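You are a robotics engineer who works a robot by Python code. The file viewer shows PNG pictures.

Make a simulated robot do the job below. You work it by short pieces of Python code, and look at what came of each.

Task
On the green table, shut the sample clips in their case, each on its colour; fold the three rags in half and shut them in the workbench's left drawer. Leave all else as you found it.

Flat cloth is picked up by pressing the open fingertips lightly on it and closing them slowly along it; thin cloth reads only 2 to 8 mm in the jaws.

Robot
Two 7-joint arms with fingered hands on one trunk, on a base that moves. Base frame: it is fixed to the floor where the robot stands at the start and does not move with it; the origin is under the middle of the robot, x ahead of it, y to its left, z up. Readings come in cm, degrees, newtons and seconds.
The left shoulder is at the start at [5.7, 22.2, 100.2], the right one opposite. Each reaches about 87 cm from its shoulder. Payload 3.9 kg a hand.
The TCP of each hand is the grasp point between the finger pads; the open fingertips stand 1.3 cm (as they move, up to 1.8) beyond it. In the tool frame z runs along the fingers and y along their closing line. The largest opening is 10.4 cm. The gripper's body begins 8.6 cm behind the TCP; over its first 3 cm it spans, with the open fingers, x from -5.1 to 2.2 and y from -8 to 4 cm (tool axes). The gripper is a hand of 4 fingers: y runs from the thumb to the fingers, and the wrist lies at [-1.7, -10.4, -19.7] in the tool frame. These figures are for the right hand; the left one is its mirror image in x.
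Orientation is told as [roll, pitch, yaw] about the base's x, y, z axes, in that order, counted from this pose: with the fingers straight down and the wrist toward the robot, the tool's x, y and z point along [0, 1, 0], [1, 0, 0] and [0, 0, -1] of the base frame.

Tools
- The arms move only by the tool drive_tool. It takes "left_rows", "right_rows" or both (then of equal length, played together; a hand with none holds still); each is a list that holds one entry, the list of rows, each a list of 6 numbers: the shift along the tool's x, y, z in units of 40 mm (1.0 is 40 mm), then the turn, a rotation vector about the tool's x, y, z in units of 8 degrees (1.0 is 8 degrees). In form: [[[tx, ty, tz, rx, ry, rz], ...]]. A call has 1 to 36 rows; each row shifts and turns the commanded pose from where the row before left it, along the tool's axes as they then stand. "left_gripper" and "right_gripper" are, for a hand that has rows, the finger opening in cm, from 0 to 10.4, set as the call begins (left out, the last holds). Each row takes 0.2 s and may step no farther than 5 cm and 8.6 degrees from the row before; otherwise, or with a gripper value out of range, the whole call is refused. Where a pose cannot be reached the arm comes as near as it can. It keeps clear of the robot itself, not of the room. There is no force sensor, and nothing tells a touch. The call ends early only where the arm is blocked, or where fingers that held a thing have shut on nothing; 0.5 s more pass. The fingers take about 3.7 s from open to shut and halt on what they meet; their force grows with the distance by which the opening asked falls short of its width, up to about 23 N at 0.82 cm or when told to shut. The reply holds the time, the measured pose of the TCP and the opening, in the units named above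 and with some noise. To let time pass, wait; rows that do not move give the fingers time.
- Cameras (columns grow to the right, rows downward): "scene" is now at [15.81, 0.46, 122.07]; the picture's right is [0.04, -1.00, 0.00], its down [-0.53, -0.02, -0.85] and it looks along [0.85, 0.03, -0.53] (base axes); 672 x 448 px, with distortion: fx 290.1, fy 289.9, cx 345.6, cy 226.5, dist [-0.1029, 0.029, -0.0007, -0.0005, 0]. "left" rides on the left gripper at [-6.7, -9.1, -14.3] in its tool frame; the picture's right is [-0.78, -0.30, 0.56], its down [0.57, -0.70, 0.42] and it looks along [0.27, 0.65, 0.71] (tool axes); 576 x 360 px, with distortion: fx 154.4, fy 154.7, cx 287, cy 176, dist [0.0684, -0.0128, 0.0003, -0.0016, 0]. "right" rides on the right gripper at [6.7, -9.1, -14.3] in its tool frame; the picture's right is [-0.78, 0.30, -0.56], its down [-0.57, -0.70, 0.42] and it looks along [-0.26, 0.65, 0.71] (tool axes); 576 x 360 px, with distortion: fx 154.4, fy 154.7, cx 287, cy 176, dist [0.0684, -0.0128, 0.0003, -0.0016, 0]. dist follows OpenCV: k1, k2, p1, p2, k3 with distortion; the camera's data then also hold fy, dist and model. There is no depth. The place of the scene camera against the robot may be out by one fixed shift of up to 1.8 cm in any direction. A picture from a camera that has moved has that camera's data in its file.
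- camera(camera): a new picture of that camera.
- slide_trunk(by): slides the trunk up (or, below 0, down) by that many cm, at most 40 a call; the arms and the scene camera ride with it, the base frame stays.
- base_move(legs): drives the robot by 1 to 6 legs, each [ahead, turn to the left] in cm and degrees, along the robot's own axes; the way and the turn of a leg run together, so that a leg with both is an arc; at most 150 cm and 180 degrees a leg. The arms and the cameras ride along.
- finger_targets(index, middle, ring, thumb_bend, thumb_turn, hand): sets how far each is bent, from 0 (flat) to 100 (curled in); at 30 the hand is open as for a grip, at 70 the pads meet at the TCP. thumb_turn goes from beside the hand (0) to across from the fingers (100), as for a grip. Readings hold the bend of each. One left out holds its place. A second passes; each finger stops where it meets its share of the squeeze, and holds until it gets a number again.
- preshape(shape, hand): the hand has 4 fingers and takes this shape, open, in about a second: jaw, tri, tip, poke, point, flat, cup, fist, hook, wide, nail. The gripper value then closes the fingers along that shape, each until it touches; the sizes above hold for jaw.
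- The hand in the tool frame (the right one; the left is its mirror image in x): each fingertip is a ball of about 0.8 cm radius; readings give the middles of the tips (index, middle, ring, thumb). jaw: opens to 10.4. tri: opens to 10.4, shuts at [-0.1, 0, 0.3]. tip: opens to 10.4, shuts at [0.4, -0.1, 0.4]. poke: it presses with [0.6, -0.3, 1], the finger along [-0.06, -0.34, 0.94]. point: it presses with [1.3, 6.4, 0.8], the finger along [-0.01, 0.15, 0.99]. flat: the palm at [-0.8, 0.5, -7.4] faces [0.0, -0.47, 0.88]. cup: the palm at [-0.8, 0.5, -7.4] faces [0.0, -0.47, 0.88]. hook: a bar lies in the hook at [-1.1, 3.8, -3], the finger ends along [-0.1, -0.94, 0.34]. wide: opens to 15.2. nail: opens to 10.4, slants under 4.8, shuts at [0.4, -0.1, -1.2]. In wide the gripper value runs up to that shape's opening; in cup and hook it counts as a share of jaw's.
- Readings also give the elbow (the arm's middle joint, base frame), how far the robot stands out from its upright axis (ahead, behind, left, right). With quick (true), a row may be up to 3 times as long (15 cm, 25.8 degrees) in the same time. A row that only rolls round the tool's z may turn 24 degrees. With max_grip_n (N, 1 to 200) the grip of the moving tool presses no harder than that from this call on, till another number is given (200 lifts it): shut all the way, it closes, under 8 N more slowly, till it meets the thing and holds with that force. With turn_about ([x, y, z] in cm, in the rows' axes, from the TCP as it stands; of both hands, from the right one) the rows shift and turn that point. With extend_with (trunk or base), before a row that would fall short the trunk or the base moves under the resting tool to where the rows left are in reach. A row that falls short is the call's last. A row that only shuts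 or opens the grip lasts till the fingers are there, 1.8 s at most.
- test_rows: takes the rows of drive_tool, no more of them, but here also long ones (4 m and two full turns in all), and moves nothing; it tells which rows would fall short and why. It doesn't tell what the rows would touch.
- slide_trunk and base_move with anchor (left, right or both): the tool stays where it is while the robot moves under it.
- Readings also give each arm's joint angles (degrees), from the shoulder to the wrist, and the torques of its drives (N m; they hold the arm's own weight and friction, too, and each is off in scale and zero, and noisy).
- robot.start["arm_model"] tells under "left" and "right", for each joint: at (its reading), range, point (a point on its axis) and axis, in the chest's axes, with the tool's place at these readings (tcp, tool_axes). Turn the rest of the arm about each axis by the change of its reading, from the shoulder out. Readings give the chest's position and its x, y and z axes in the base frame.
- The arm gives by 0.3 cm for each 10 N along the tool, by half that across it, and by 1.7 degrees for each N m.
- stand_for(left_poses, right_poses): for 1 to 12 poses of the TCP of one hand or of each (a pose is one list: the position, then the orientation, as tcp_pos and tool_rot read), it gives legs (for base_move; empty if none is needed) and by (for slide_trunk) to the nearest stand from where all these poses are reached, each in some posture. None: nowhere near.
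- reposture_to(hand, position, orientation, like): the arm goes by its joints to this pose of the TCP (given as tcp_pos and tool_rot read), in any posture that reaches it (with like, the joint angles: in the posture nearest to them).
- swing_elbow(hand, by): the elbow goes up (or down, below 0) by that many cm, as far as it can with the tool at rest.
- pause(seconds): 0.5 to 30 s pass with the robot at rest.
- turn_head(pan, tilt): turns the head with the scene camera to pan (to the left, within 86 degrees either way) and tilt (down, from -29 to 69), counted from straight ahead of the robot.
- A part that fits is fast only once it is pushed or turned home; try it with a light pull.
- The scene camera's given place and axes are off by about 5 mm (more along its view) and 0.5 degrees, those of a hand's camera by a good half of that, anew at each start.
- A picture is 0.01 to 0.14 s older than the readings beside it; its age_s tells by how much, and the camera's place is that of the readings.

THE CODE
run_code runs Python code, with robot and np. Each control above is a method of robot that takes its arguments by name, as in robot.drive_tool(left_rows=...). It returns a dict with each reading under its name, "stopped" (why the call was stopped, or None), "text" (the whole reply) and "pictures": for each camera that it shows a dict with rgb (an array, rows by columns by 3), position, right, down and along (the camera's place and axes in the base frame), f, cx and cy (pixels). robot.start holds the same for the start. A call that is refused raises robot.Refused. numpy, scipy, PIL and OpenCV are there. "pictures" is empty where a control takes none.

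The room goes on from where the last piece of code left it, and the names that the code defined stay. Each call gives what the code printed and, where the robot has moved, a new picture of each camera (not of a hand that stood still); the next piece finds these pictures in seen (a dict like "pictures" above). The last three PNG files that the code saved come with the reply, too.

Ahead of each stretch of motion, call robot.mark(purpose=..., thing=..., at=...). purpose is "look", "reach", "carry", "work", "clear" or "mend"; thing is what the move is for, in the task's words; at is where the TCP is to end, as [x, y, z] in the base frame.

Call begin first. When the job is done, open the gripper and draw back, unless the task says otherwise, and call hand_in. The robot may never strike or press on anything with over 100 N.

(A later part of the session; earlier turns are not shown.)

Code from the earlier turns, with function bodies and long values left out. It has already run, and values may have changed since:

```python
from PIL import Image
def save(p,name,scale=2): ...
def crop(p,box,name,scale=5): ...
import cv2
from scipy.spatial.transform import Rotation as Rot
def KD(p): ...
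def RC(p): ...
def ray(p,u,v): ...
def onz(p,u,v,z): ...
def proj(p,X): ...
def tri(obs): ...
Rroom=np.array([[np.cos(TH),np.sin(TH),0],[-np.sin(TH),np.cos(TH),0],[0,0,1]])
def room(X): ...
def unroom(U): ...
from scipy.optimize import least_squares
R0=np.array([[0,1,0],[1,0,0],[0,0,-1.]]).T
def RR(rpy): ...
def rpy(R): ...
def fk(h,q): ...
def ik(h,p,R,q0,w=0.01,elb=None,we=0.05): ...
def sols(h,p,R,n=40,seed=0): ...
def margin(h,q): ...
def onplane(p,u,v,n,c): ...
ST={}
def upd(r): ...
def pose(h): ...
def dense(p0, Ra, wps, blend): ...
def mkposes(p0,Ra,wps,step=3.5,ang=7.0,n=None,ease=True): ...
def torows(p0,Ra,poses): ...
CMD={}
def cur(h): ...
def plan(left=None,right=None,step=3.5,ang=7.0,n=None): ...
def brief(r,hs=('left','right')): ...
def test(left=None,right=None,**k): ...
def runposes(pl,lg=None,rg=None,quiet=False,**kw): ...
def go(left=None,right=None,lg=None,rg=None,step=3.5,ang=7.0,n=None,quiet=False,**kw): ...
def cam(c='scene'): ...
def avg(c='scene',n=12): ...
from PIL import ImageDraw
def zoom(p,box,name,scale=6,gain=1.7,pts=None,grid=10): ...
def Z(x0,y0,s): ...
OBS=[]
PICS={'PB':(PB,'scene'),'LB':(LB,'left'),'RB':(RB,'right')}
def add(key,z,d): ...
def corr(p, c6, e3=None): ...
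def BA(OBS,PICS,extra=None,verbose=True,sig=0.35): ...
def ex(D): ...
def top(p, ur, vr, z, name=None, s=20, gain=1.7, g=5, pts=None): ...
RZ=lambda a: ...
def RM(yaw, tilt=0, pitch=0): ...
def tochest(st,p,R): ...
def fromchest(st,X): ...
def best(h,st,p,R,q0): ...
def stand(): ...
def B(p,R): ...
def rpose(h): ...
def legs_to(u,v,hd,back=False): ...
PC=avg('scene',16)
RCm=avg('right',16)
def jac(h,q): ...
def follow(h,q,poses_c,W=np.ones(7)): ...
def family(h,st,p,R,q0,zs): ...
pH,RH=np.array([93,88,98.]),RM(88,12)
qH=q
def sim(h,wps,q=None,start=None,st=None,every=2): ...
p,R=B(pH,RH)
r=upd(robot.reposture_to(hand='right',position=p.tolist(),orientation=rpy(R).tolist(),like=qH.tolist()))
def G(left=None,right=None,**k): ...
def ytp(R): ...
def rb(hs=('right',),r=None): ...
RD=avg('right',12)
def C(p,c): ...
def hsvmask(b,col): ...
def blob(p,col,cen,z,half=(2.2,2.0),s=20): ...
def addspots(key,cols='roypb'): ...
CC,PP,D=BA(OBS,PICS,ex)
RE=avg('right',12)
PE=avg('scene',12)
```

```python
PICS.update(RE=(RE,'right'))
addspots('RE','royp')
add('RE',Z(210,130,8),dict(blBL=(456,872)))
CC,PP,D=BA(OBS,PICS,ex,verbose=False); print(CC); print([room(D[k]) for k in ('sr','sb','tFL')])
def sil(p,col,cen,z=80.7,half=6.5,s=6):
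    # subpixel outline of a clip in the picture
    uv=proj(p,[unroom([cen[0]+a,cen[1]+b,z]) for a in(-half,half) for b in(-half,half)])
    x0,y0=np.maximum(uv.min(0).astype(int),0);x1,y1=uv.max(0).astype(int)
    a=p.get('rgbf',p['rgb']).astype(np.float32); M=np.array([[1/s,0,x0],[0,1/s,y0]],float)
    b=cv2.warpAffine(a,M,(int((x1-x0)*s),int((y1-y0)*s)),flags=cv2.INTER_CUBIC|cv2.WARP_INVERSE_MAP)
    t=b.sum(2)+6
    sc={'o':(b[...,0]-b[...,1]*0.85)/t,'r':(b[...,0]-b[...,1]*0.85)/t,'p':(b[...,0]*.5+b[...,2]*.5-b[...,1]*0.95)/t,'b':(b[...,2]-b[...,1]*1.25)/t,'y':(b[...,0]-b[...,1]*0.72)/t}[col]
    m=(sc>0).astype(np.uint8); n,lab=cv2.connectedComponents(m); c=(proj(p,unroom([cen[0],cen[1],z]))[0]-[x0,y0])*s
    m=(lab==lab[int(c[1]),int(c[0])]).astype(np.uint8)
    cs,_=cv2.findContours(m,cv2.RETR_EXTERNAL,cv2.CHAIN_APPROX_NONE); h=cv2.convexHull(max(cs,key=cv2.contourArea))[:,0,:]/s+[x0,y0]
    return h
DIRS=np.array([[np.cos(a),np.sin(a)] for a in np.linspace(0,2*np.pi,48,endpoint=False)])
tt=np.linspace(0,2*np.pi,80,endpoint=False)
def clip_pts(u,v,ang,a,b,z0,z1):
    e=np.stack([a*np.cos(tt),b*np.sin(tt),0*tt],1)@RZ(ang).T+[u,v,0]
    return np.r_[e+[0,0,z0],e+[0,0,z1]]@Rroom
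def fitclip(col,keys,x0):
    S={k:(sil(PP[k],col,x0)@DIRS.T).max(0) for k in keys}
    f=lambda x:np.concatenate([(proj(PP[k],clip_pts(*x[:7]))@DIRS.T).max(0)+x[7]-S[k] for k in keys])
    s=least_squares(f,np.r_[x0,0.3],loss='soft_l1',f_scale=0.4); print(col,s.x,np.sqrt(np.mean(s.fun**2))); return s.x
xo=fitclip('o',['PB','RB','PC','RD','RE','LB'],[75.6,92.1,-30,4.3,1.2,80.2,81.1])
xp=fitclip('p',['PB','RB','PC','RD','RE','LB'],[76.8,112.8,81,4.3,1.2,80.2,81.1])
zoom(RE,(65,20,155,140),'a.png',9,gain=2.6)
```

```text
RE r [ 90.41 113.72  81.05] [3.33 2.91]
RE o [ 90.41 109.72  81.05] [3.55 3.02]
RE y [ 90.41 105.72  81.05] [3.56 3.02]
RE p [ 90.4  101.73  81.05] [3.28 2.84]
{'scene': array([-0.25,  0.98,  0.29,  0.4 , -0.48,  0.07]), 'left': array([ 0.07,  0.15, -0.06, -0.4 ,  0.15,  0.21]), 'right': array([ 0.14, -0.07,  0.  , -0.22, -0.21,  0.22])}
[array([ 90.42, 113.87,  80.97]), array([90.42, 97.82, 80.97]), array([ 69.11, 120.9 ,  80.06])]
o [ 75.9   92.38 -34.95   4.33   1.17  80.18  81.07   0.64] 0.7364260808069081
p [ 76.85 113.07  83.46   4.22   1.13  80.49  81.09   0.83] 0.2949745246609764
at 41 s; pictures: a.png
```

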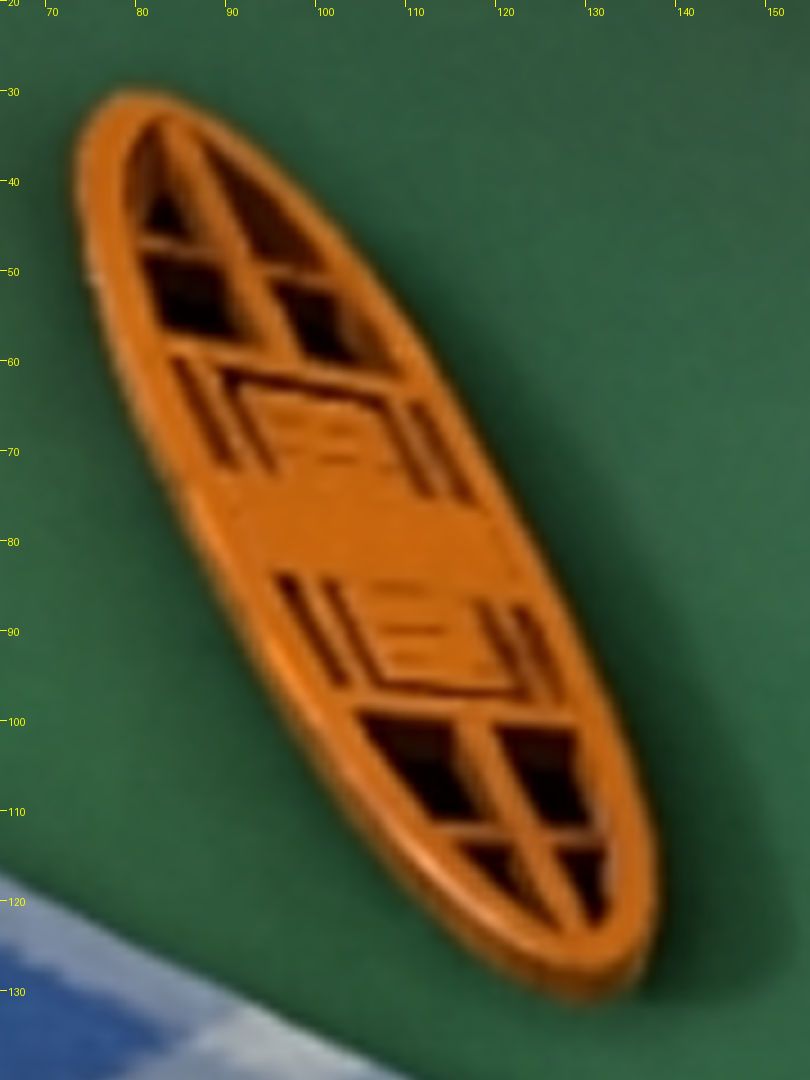

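```python
r=upd(robot.preshape(shape='tip',hand='right'))
G(right=[((94.7,89.8,84),RM(86,8))],rg=3.5,step=0.25)
RF=avg('right',12); PF=avg('scene',12)
zoom(RF,(210,130,340,260),'a.png',8,gain=2.3)
zoom(PF,(330,120,450,240),'b.png',8,gain=2.3)
```

```text
right t 43.8 stop None [94.76 89.81 83.91] [86.1  8.3  0.1] grip 3.24 q [71.0, 62.0, -85.0, 109.0, 73.0, -33.0, -0.0] elb [ 80.  48. 114.] chest z 114.63
   tips [[0.84, 2.39, 0.48], [-1.11, -0.39, -4.68], [-2.98, -0.69, -5.39], [-0.05, -2.59, 0.27]] tq [13.23, 7.28, 10.85, -0.71, -0.98, 0.55, -0.21]
at 44 s; pictures: scene, right, a.png, b.png
```

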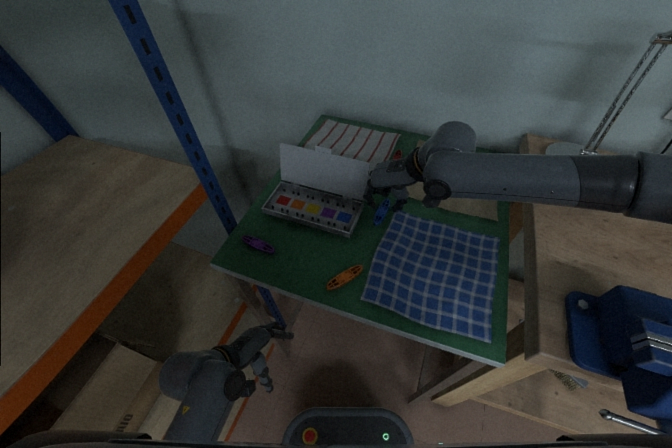

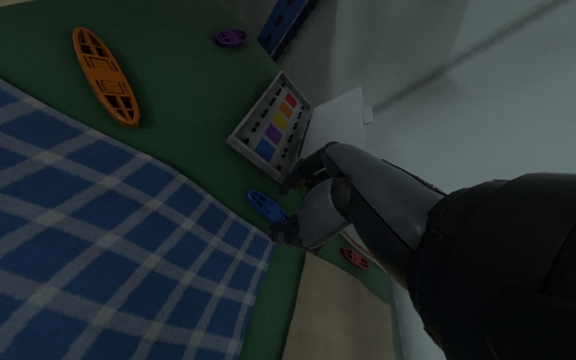

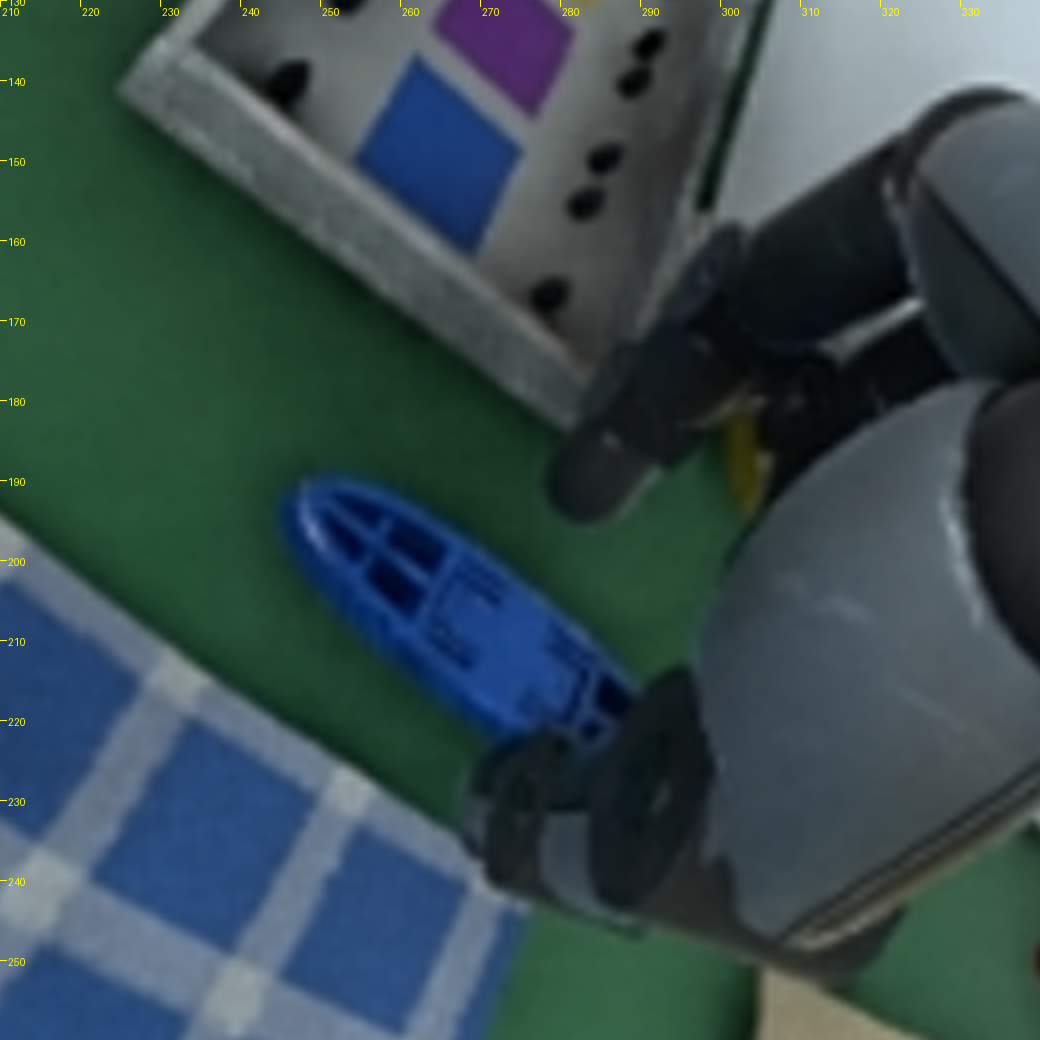

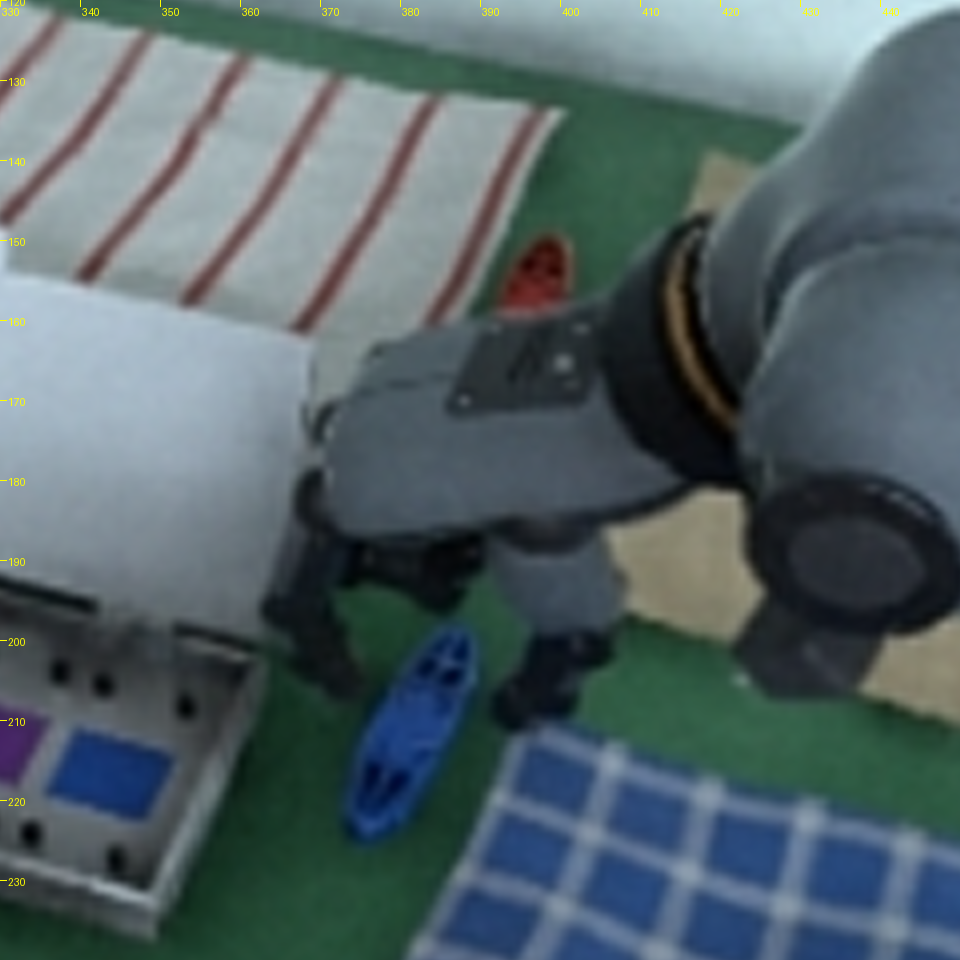

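```python
def tipsroom(h):
    p,R=rpose(h); return np.array(ST[h+'_fingertips'])@R.T+p
def circles(p,h,idx=(0,3),r=0.8):
    out=[]
    for T in tipsroom(h)[list(idx)]:
        X=unroom(T); d=X-p['position']; d/=np.linalg.norm(d); a=np.cross(d,[0,0,1]);a/=np.linalg.norm(a);b=np.cross(d,a)
        out+=list(proj(p,[X+r*(a*np.cos(t)+b*np.sin(t)) for t in np.linspace(0,2*np.pi,10,endpoint=False)]))
    return out
rf=C(RF,'right'); pf=C(PF,'scene')
def outline(p,u,v,ang,z=81.07,a=4.3,b=1.19,n=4): return list(proj(p,clip_pts(u,v,ang,a,b,z,z)[:80:n]))
zoom(rf,(235,170,315,250),'a.png',12,gain=2.6,pts=circles(rf,'right')+outline(rf,95.1,90.05,-4))
zoom(pf,(355,185,415,235),'b.png',16,gain=2.6,pts=circles(pf,'right')+outline(pf,95.1,90.05,-4))
i1=top(PP['RE'],(89,101),(86,94),81.07,'c.png',s=60,gain=2.6,g=1); i2=top(rf,(89,101),(86,94),81.07,'c.png',s=60,gain=2.6,g=1); i3=top(PP['RD'],(89,101),(86,94),81.07,'c.png',s=60,gain=2.6,g=1)
def hcat(ims,name):
    W=sum(i.width for i in ims);o=Image.new('RGB',(W,max(i.height for i in ims)));x=0
    for i in ims:o.paste(i,(x,0));x+=i.width
    o.save(name)
hcat([i3,i1,i2],'c.png')
```

```text
at 44 s; pictures: a.png, b.png, c.png
```

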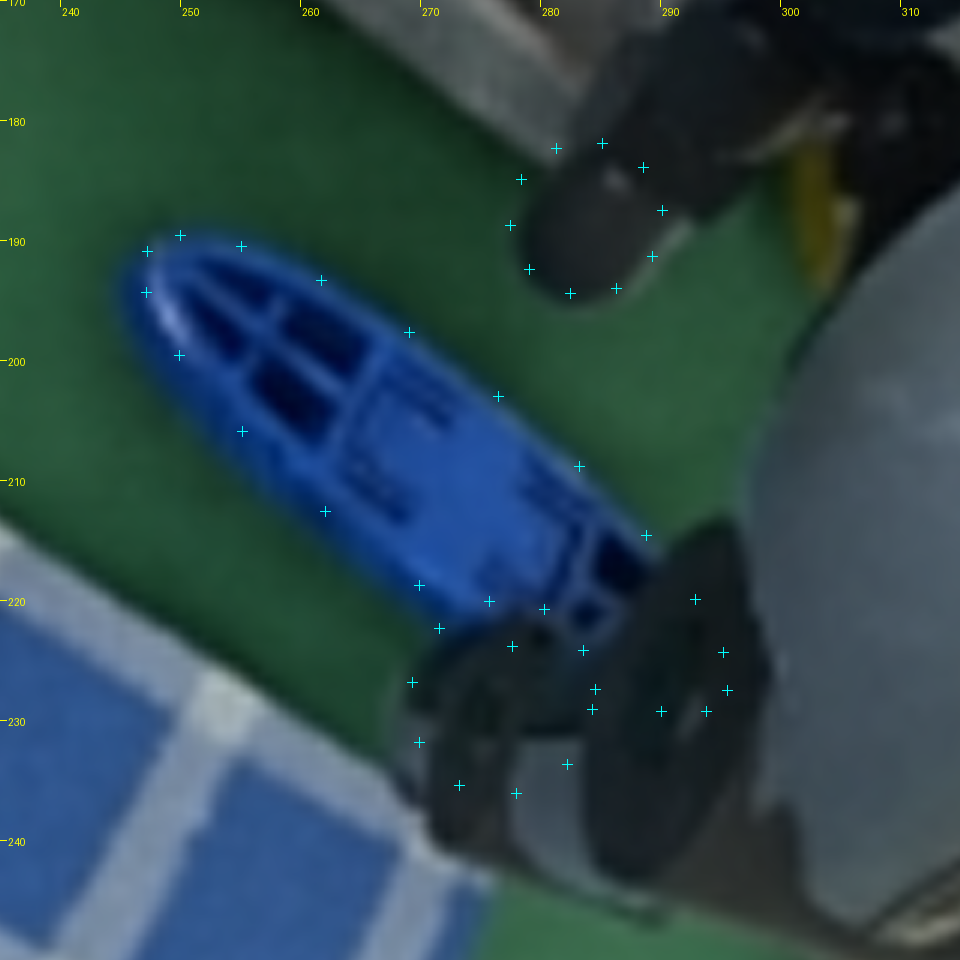

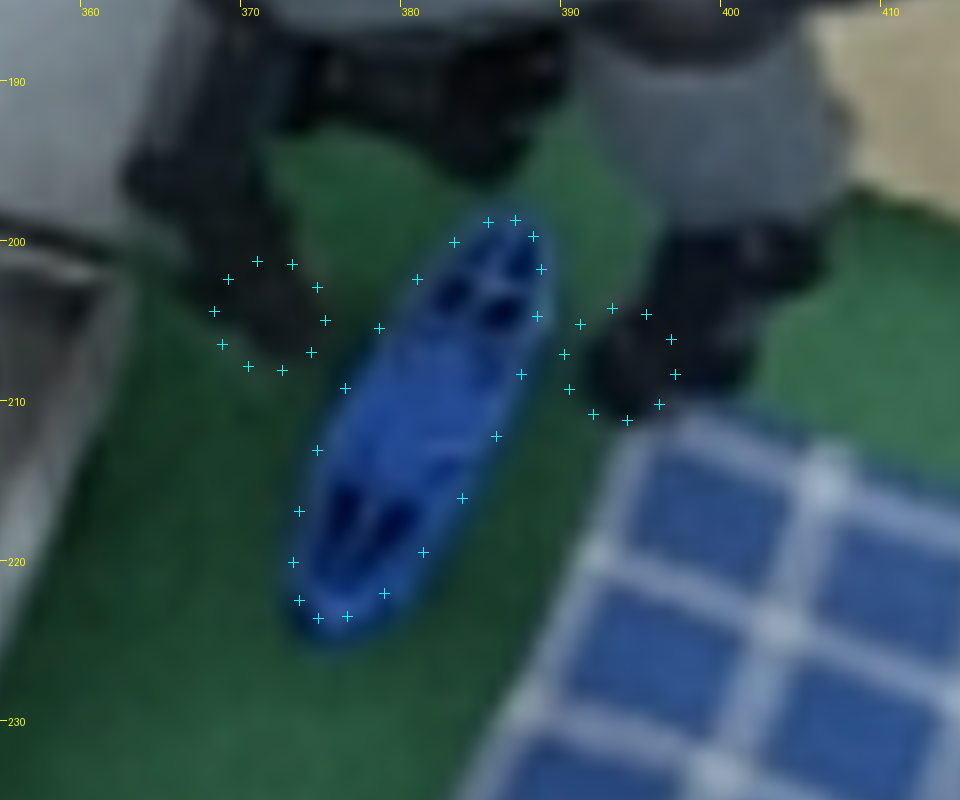

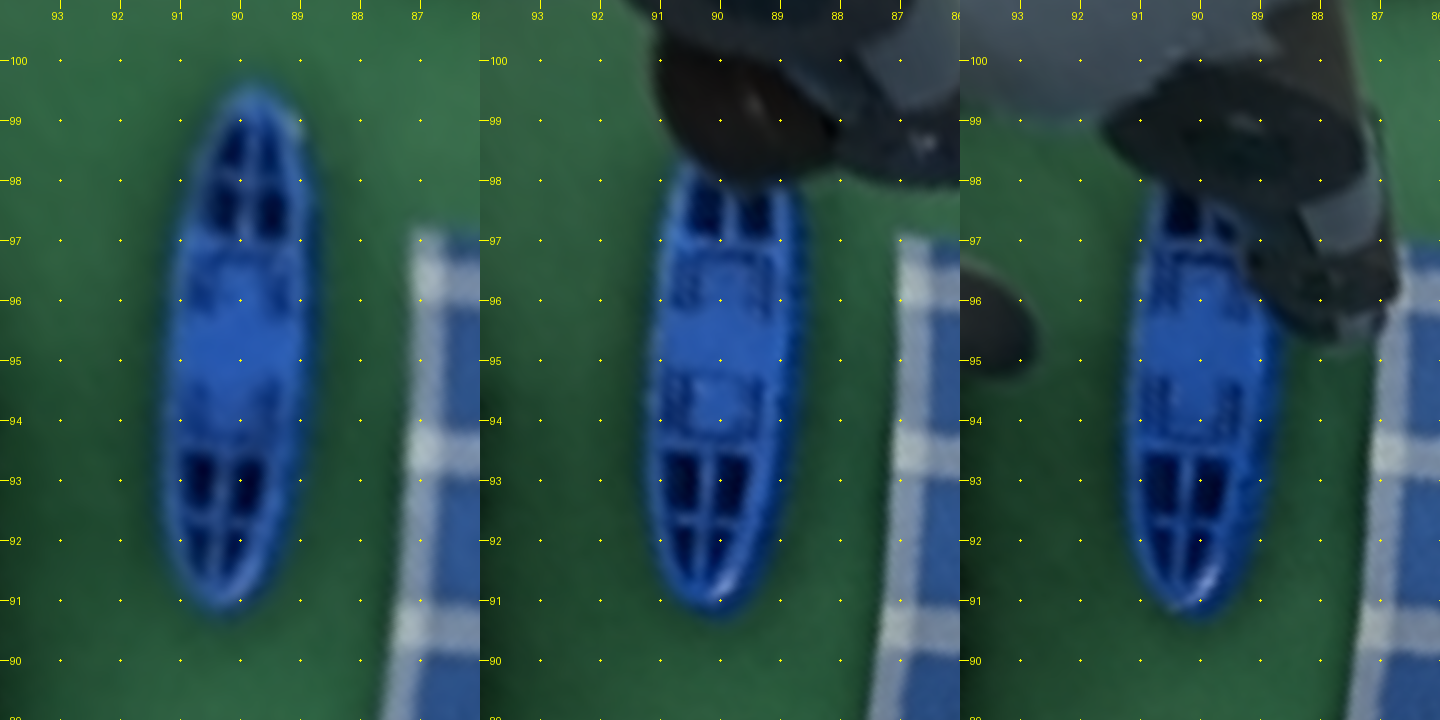

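```python
MID=np.array([0.4,-0.1,0.375])
def tcp_for(mid,R): return np.array(mid,float)-R@MID
Rg=RM(74.5,8,4.5)
G(right=[(tcp_for([95.2,90.27,82.2],Rg),Rg,1.0),(tcp_for([95.2,90.27,80.95],Rg),Rg,0.5)],rg=3.3)
print('cmd',room(CMD['right'][0]),'tips',tipsroom('right')[[0,3]])
RG=avg('right',8); PG=avg('scene',8); rf=C(RG,'right'); pf=C(PG,'scene')
zoom(rf,(235,160,325,250),'a.png',10,gain=2.6,pts=circles(rf,'right'))
zoom(pf,(355,185,415,235),'b.png',16,gain=2.6,pts=circles(pf,'right'))
```

```text
right t 45.2 stop None [95.58 90.3  81.91] [74.7  8.4  4.3] grip 3.24 q [62.0, 60.0, -83.0, 108.0, 51.0, -31.0, 21.0] elb [ 79.  48. 111.] chest z 114.63
   tips [[0.85, 2.31, 0.41], [-1.11, -0.39, -4.68], [-2.98, -0.69, -5.39], [0.02, -2.48, 0.3]] tq [9.55, 7.67, 6.46, -0.02, -0.58, -0.15, -0.19]
cmd [95.55 90.25 81.38] tips [[95.42 92.77 81.55]
 [94.98 87.93 81.43]]
at 45 s; pictures: scene, right, a.png, b.png
```

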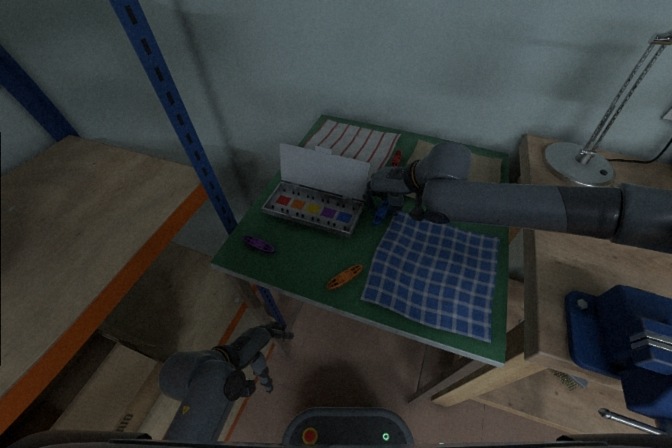

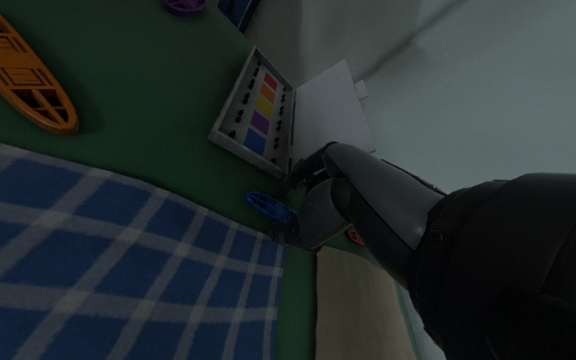

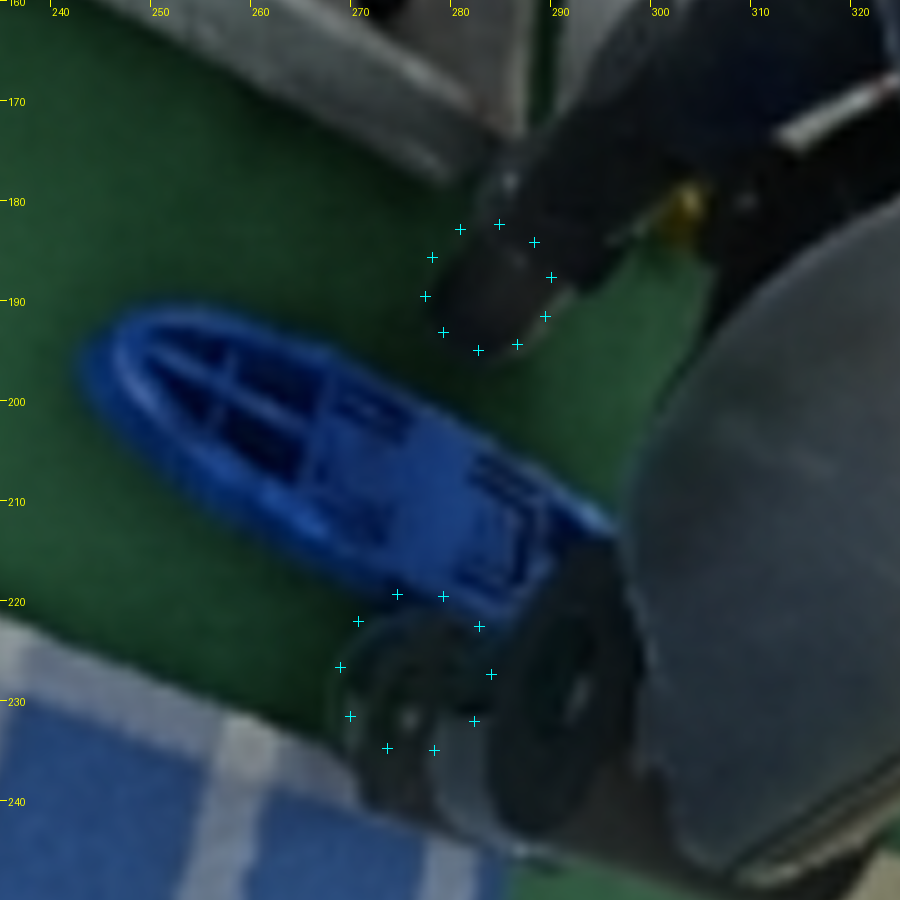

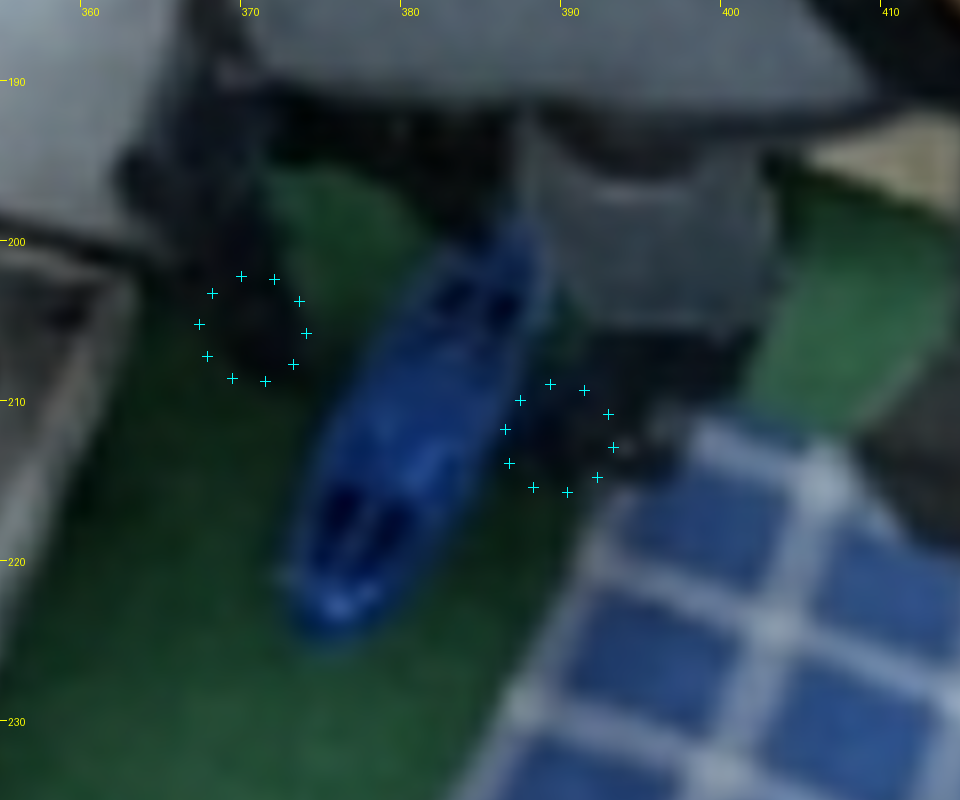

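```python
tq0=np.array(ST['right_joint torques'])
G(right=[(tcp_for([95.2,90.27,81.25],Rg),Rg,0.1)],rg=0,max_grip_n=5,n=6)
print('cmd',room(CMD['right'][0]),'tips',tipsroom('right')[[0,3]])
RG=avg('right',8); PG=avg('scene',8); rf=C(RG,'right'); pf=C(PG,'scene')
zoom(rf,(235,160,325,250),'a.png',10,gain=3.5)
zoom(pf,(355,185,415,235),'b.png',16,gain=3.5)
```

```text
right t 47.5 stop None [95.6  90.25 81.89] [74.6  8.3  4.4] grip 1.3 q [62.0, 60.0, -82.0, 109.0, 52.0, -31.0, 21.0] elb [ 79.  48. 111.] chest z 114.62
   tips [[0.78, 1.1, 0.42], [-1.14, -0.38, -5.46], [-3.07, -0.63, -6.24], [-0.09, -2.11, 0.36]] tq [10.75, 8.29, 8.91, 0.08, -1.03, 0.29, -0.22]
cmd [95.55 90.25 81.68] tips [[95.2  91.53 81.45]
 [95.2  88.2  81.39]]
at 47 s; pictures: scene, right, a.png, b.png
```

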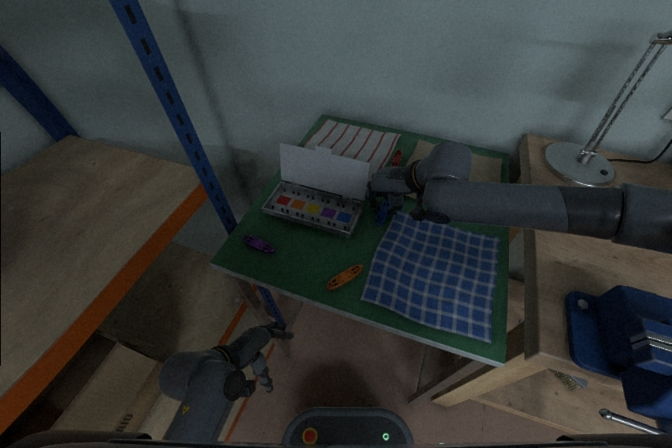

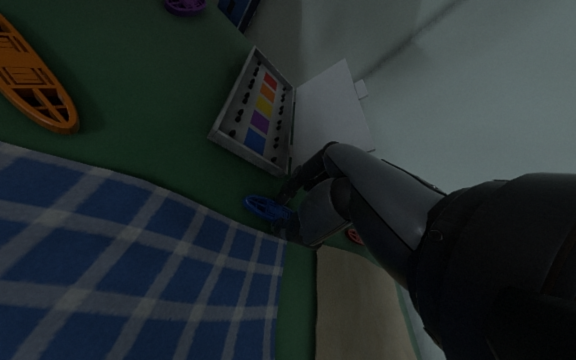

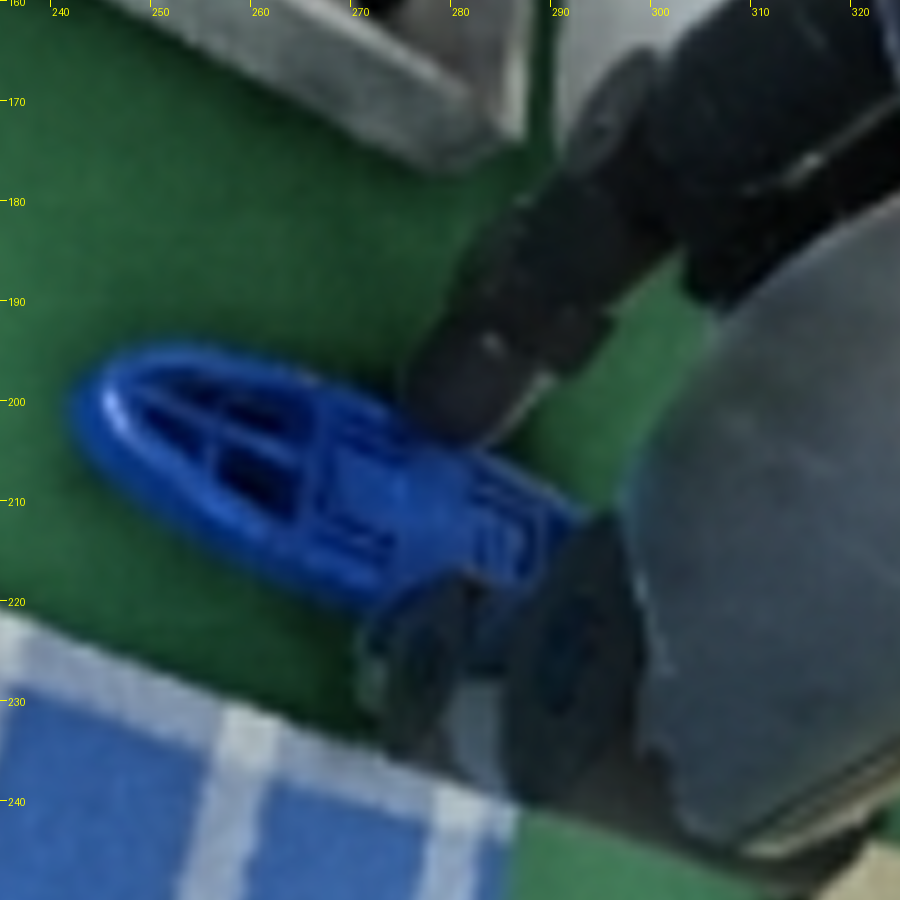

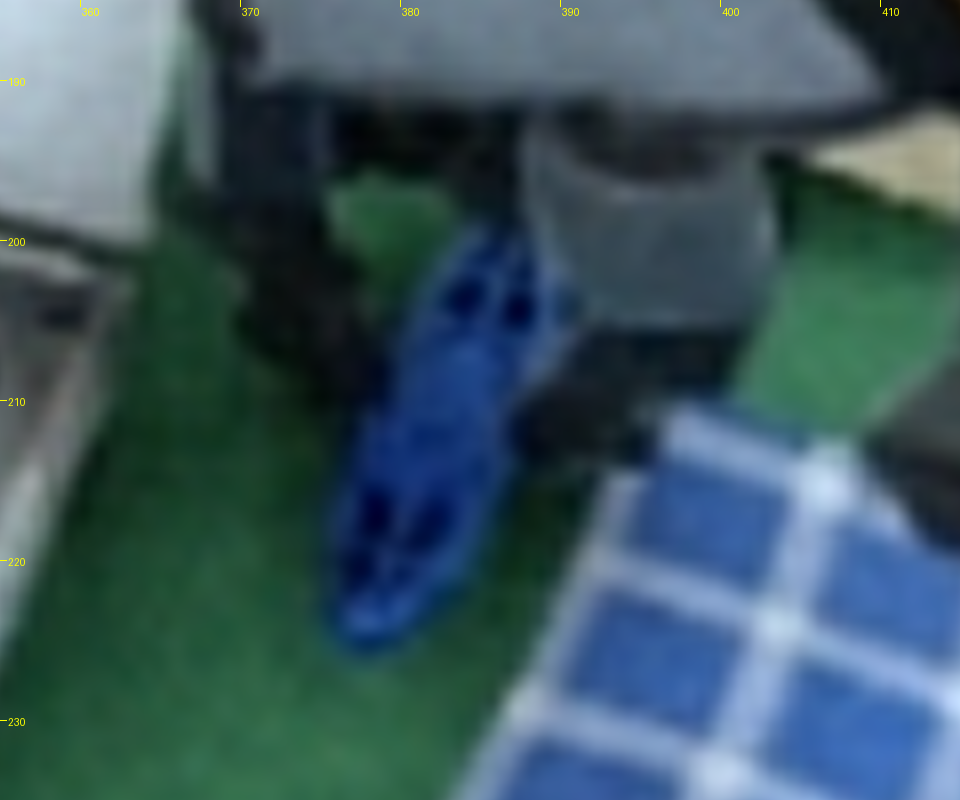

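```python
pE=unroom([94.68,89.6,85.92]); RE_=Rroom.T@RM(86,11.9,0.1)
def ontool(p,uv,tp,tR,x):
    n=tR[:,0]; X=onplane(p,uv[0],uv[1],n,n@tp+x); return tR.T@(X-tp)
pe=C(PE,'scene'); re=PP['RE']; z1=Z(330,120,8); z2=Z(210,130,8)
for n,a,b in (('tip',(352,608),(650,435)),('dip',(290,590),(660,345)),('pip',(243,530),(770,205)),('ttip',(540,635),(585,770)),('tdip',(612,640),(560,945))):
    X,e=tri([(pe,*z1(*a)),(re,*z2(*b))]); print(n,RE_.T@(X-pE),e)
for n,b,x in (('dipdisc',(650,325),1.75),('pipdisc',(745,190),1.9),('tdipdisc',(510,935),0.95),('tpipdisc',(660,850),1.2)): print(n,ontool(re,z2(*b),pE,RE_,x))
# side view of the hand from the scene camera, projected on the tool's y-z plane
def side(p,tp,tR,x,name,yr=(-8,8),zr=(-9,3),s=60,gain=3):
    Y,Zz=np.meshgrid(yr[1]-np.arange(int((yr[1]-yr[0])*s))/s,zr[0]+np.arange(int((zr[1]-zr[0])*s))/s)
    X=np.stack([np.full_like(Y,x),Y,Zz],-1).reshape(-1,3)@tR.T+tp; uv=proj(p,X).astype(np.float32)
    b=cv2.remap(p['rgbf'].astype(np.float32),uv[:,0].reshape(Y.shape),uv[:,1].reshape(Y.shape),cv2.INTER_CUBIC)
    im=Image.fromarray(np.clip(b*gain,0,255).astype(np.uint8)); d=ImageDraw.Draw(im)
    for y in range(yr[0],yr[1]+1):
        d.text(((yr[1]-y)*s,0),str(y),fill='yellow')
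        for z in range(zr[0],zr[1]+1): d.ellipse([(yr[1]-y)*s-1,(z-zr[0])*s-1,(yr[1]-y)*s+1,(z-zr[0])*s+1],fill='yellow'); d.text((0,(z-zr[0])*s),str(z),fill='yellow')
    im.save(name); return im
side(pe,pE,RE_,0.4,'a.png'); side(re,pE,RE_,0.9,'b.png');
side(C(PF,'scene'),unroom([94.76,89.81,83.91]),Rroom.T@RM(86.1,8.3,0.1),0.4,'c.png');
```

```text
tip [ 0.87  2.19 -1.13] [0.09, 0.09]
dip [ 1.07  3.96 -1.09] [0.08, 0.08]
pip [ 1.28  5.16 -3.63] [0.09, 0.09]
ttip [ 0.29 -2.99 -1.63] [0.03, 0.03]
tdip [-0.04 -4.89 -1.86] [0.02, 0.02]
dipdisc [ 1.75  3.3  -1.92]
pipdisc [ 1.9   4.8  -3.78]
tdipdisc [ 0.95 -5.31 -2.63]
tpipdisc [ 1.2  -4.99 -5.37]
at 47 s; pictures: a.png, b.png, c.png
```

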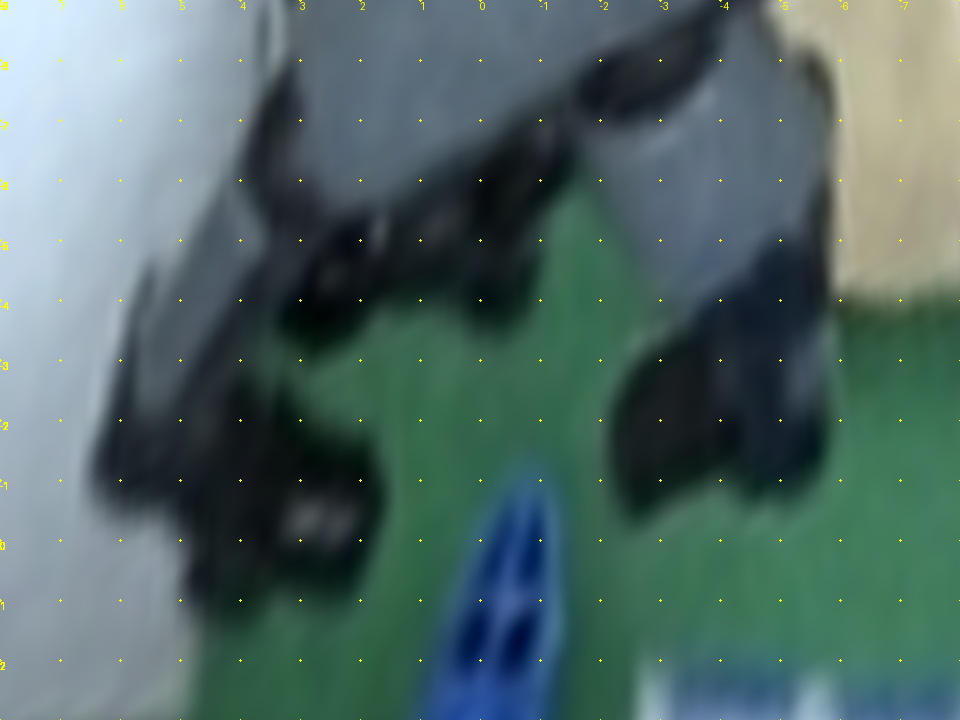

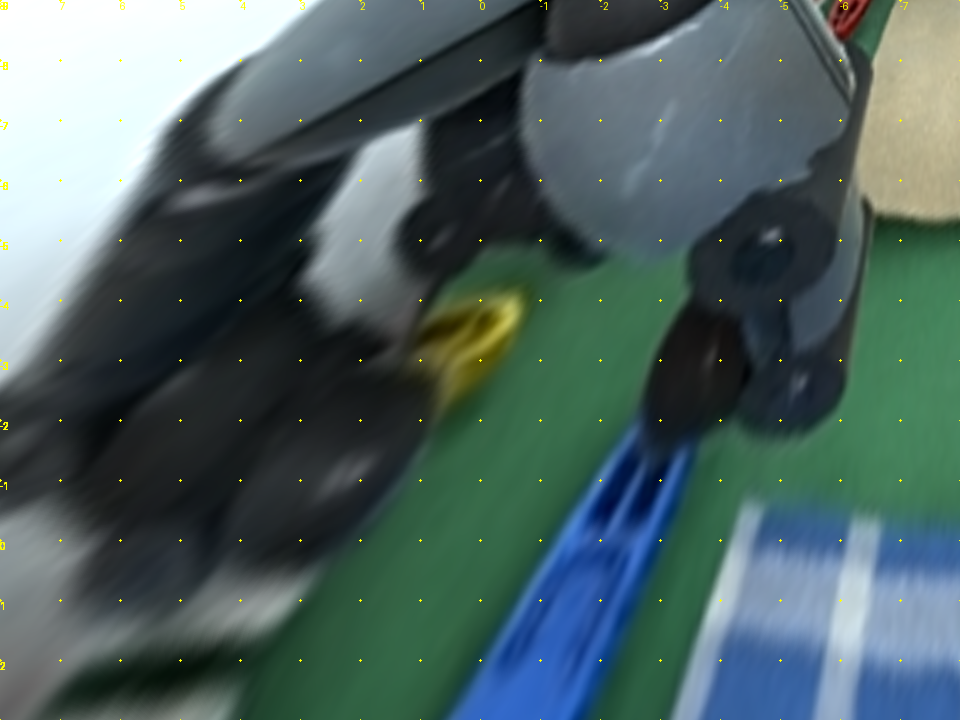

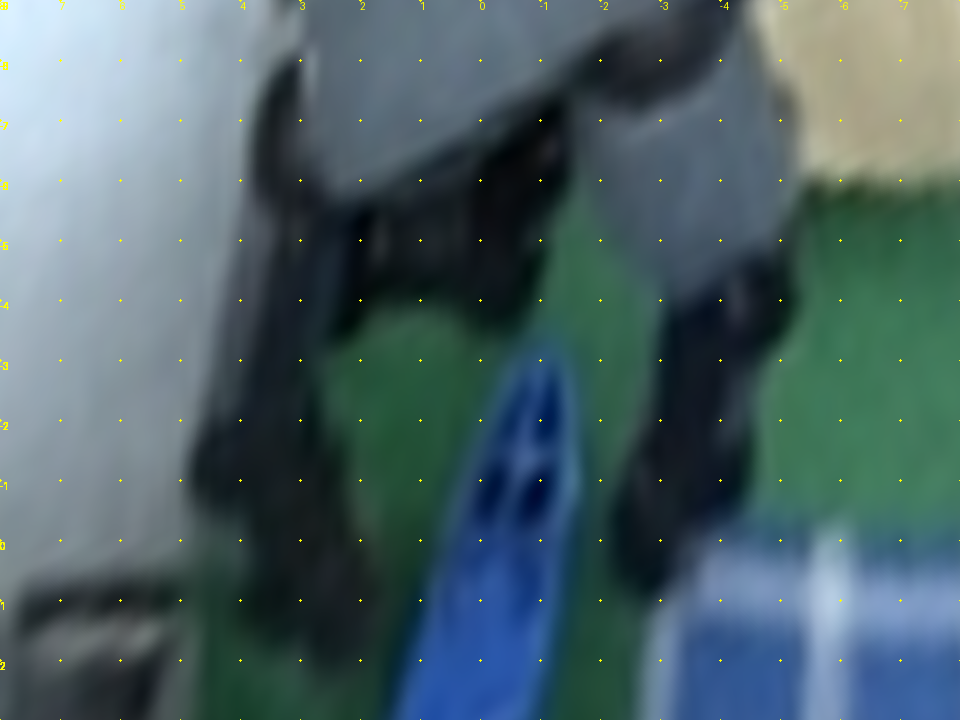

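```python
robot.mark(purpose="carry", thing="blue sample clip", at=unroom([90.8,98.3,82.7]).tolist())
G(right=[(tcp_for([95.2,90.27,82.6],Rg),Rg,0.35)])
RH_=avg('right',8); PH_=avg('scene',8); rf=C(RH_,'right'); pf=C(PH_,'scene')
zoom(rf,(235,160,325,250),'a.png',10,gain=3.5)
zoom(pf,(355,185,415,235),'b.png',16,gain=3.5)
```

```text
right t 48.7 stop None [95.64 90.22 83.  ] [74.2  8.2  4.4] grip 0.81 q [63.0, 61.0, -82.0, 110.0, 52.0, -32.0, 22.0] elb [ 79.  47. 112.] chest z 114.63
   tips [[0.73, 0.31, 0.21], [-1.11, -0.31, -5.53], [-3.07, -0.63, -6.24], [0.15, -1.15, 0.13]] tq [12.47, 8.27, 11.04, 0.54, -1.24, 0.5, -0.13]
at 49 s; pictures: scene, right, a.png, b.png
```

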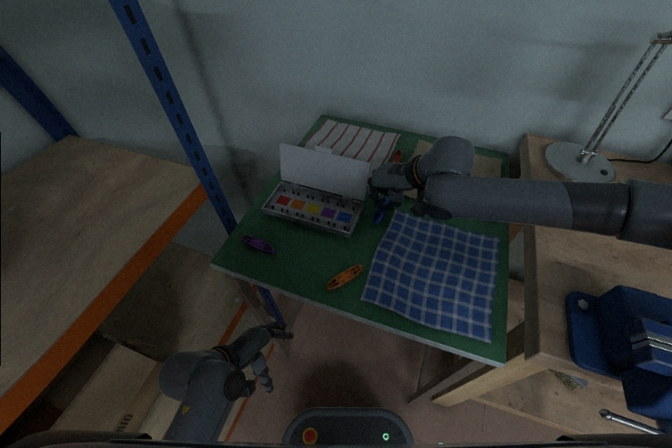

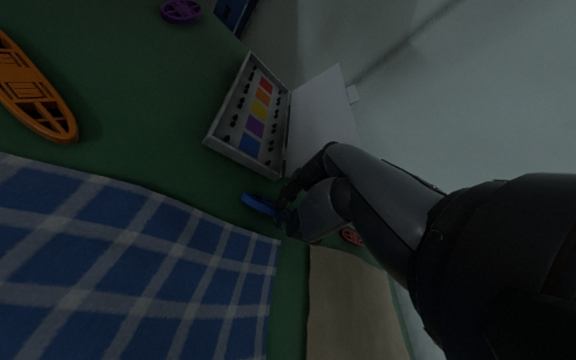

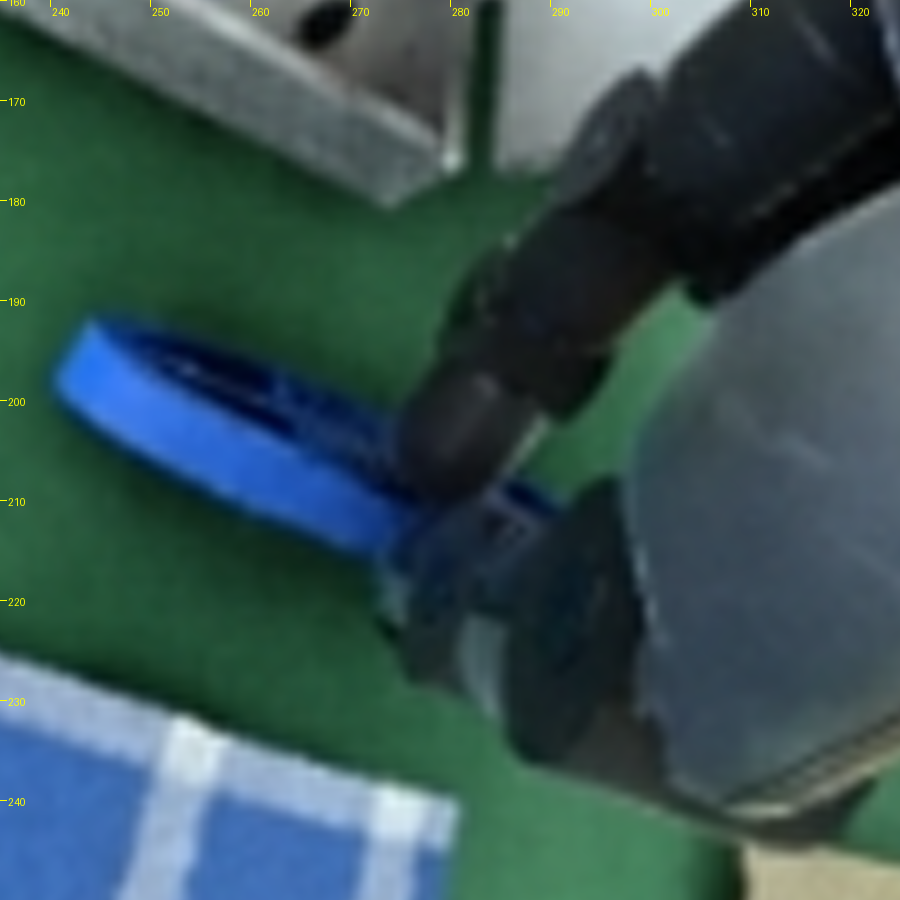

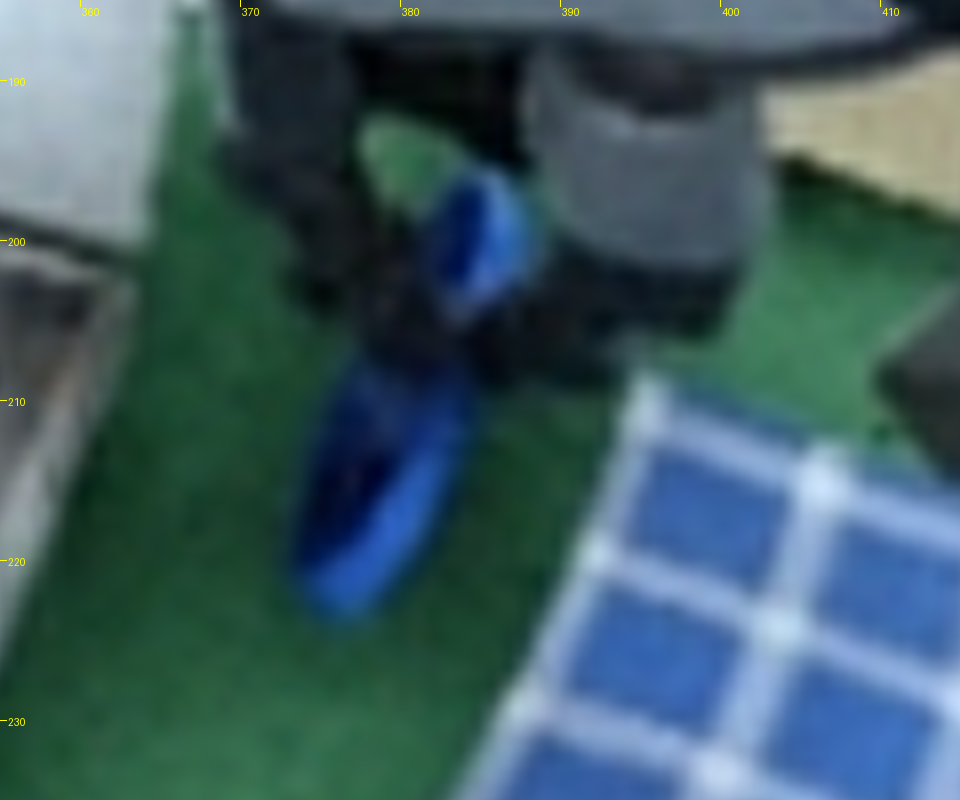

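```python
robot.mark(purpose="mend", thing="blue sample clip", at=unroom([100.2,90.3,82.6]).tolist())
G(right=[(tcp_for([99.8,90.27,82.45],Rg),Rg,0.8)])
G(right=[(tcp_for([99.8,90.27,82.2],Rg),Rg,0.1)],rg=4.0,n=5)
RI=avg('right',8); PI=avg('scene',8); rf=C(RI,'right'); pf=C(PI,'scene')
zoom(rf,(215,140,335,260),'a.png',8,gain=3)
zoom(pf,(355,165,425,235),'b.png',12,gain=3)
```

```text
t: 49.7
left_tcp_pos: [27.24, 114.75, 64.72]
left_tool_rot: [-20.1, 5.0, 26.7]
left_grip_width: 10.37
left_shape: jaw
left_bend: [30.0, 30.0, 30.0, 30.0, 98.0]
left_fingertips: [[-1.25, 5.89, 0.27], [1.15, 6.02, 0.37], [3.48, 6.02, -0.02], [-0.04, -6.0, 0.14]]
left_joint angles: [-43.0, 14.8, -19.1, 127.8, 21.5, -50.5, 1.8]
left_joint torques: [-0.23, -0.55, -0.08, 9.3, -0.47, 0.69, 0.04]
left_elbow: [-12.21, 99.0, 92.5]
right_tcp_pos: [67.9, 114.54, 82.93]
right_tool_rot: [-8.1, -4.4, 91.5]
right_grip_width: 0.0
right_shape: tip
right_bend: [70.0, 94.0, 96.0, 70.0, 100.0]
right_fingertips: [[
right t 49.7 stop stopped in row 4 (right hand): the held thing left the tool; the commanded pose is now the measured one [97.95 90.2  82.93] [74.2  8.1  4.4] grip 0.0 q [66.0, 60.0, -84.0, 105.0, 58.0, -30.0, 17.0] elb [ 80.  48. 112.] chest z 114.59
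   tips [[0.73, 0.29, 0.34], [-1.09, -0.41, -4.68], [-2.94, -0.73, -5.61], [-0.12, -0.71, 0.26]] tq [13.21, 7.86, 10.82, -0.43, -1.2, 0.51, -0.18]
right t 54.7 stop None [100.21  90.29  82.59] [74.2  8.2  4.4] grip 3.89 q [68.0, 58.0, -85.0, 100.0, 64.0, -29.0, 12.0] elb [ 80.  50. 112.] chest z 114.6
   tips [[0.9, 2.73, 0.43], [-1.09, -0.38, -4.57], [-2.87, -0.63, -5.37], [0.02, -2.84, 0.26]] tq [14.2, 7.53, 10.6, -0.52, -1.03, 0.69, -0.22]
at 55 s; pictures: scene, right, a.png, b.png
```

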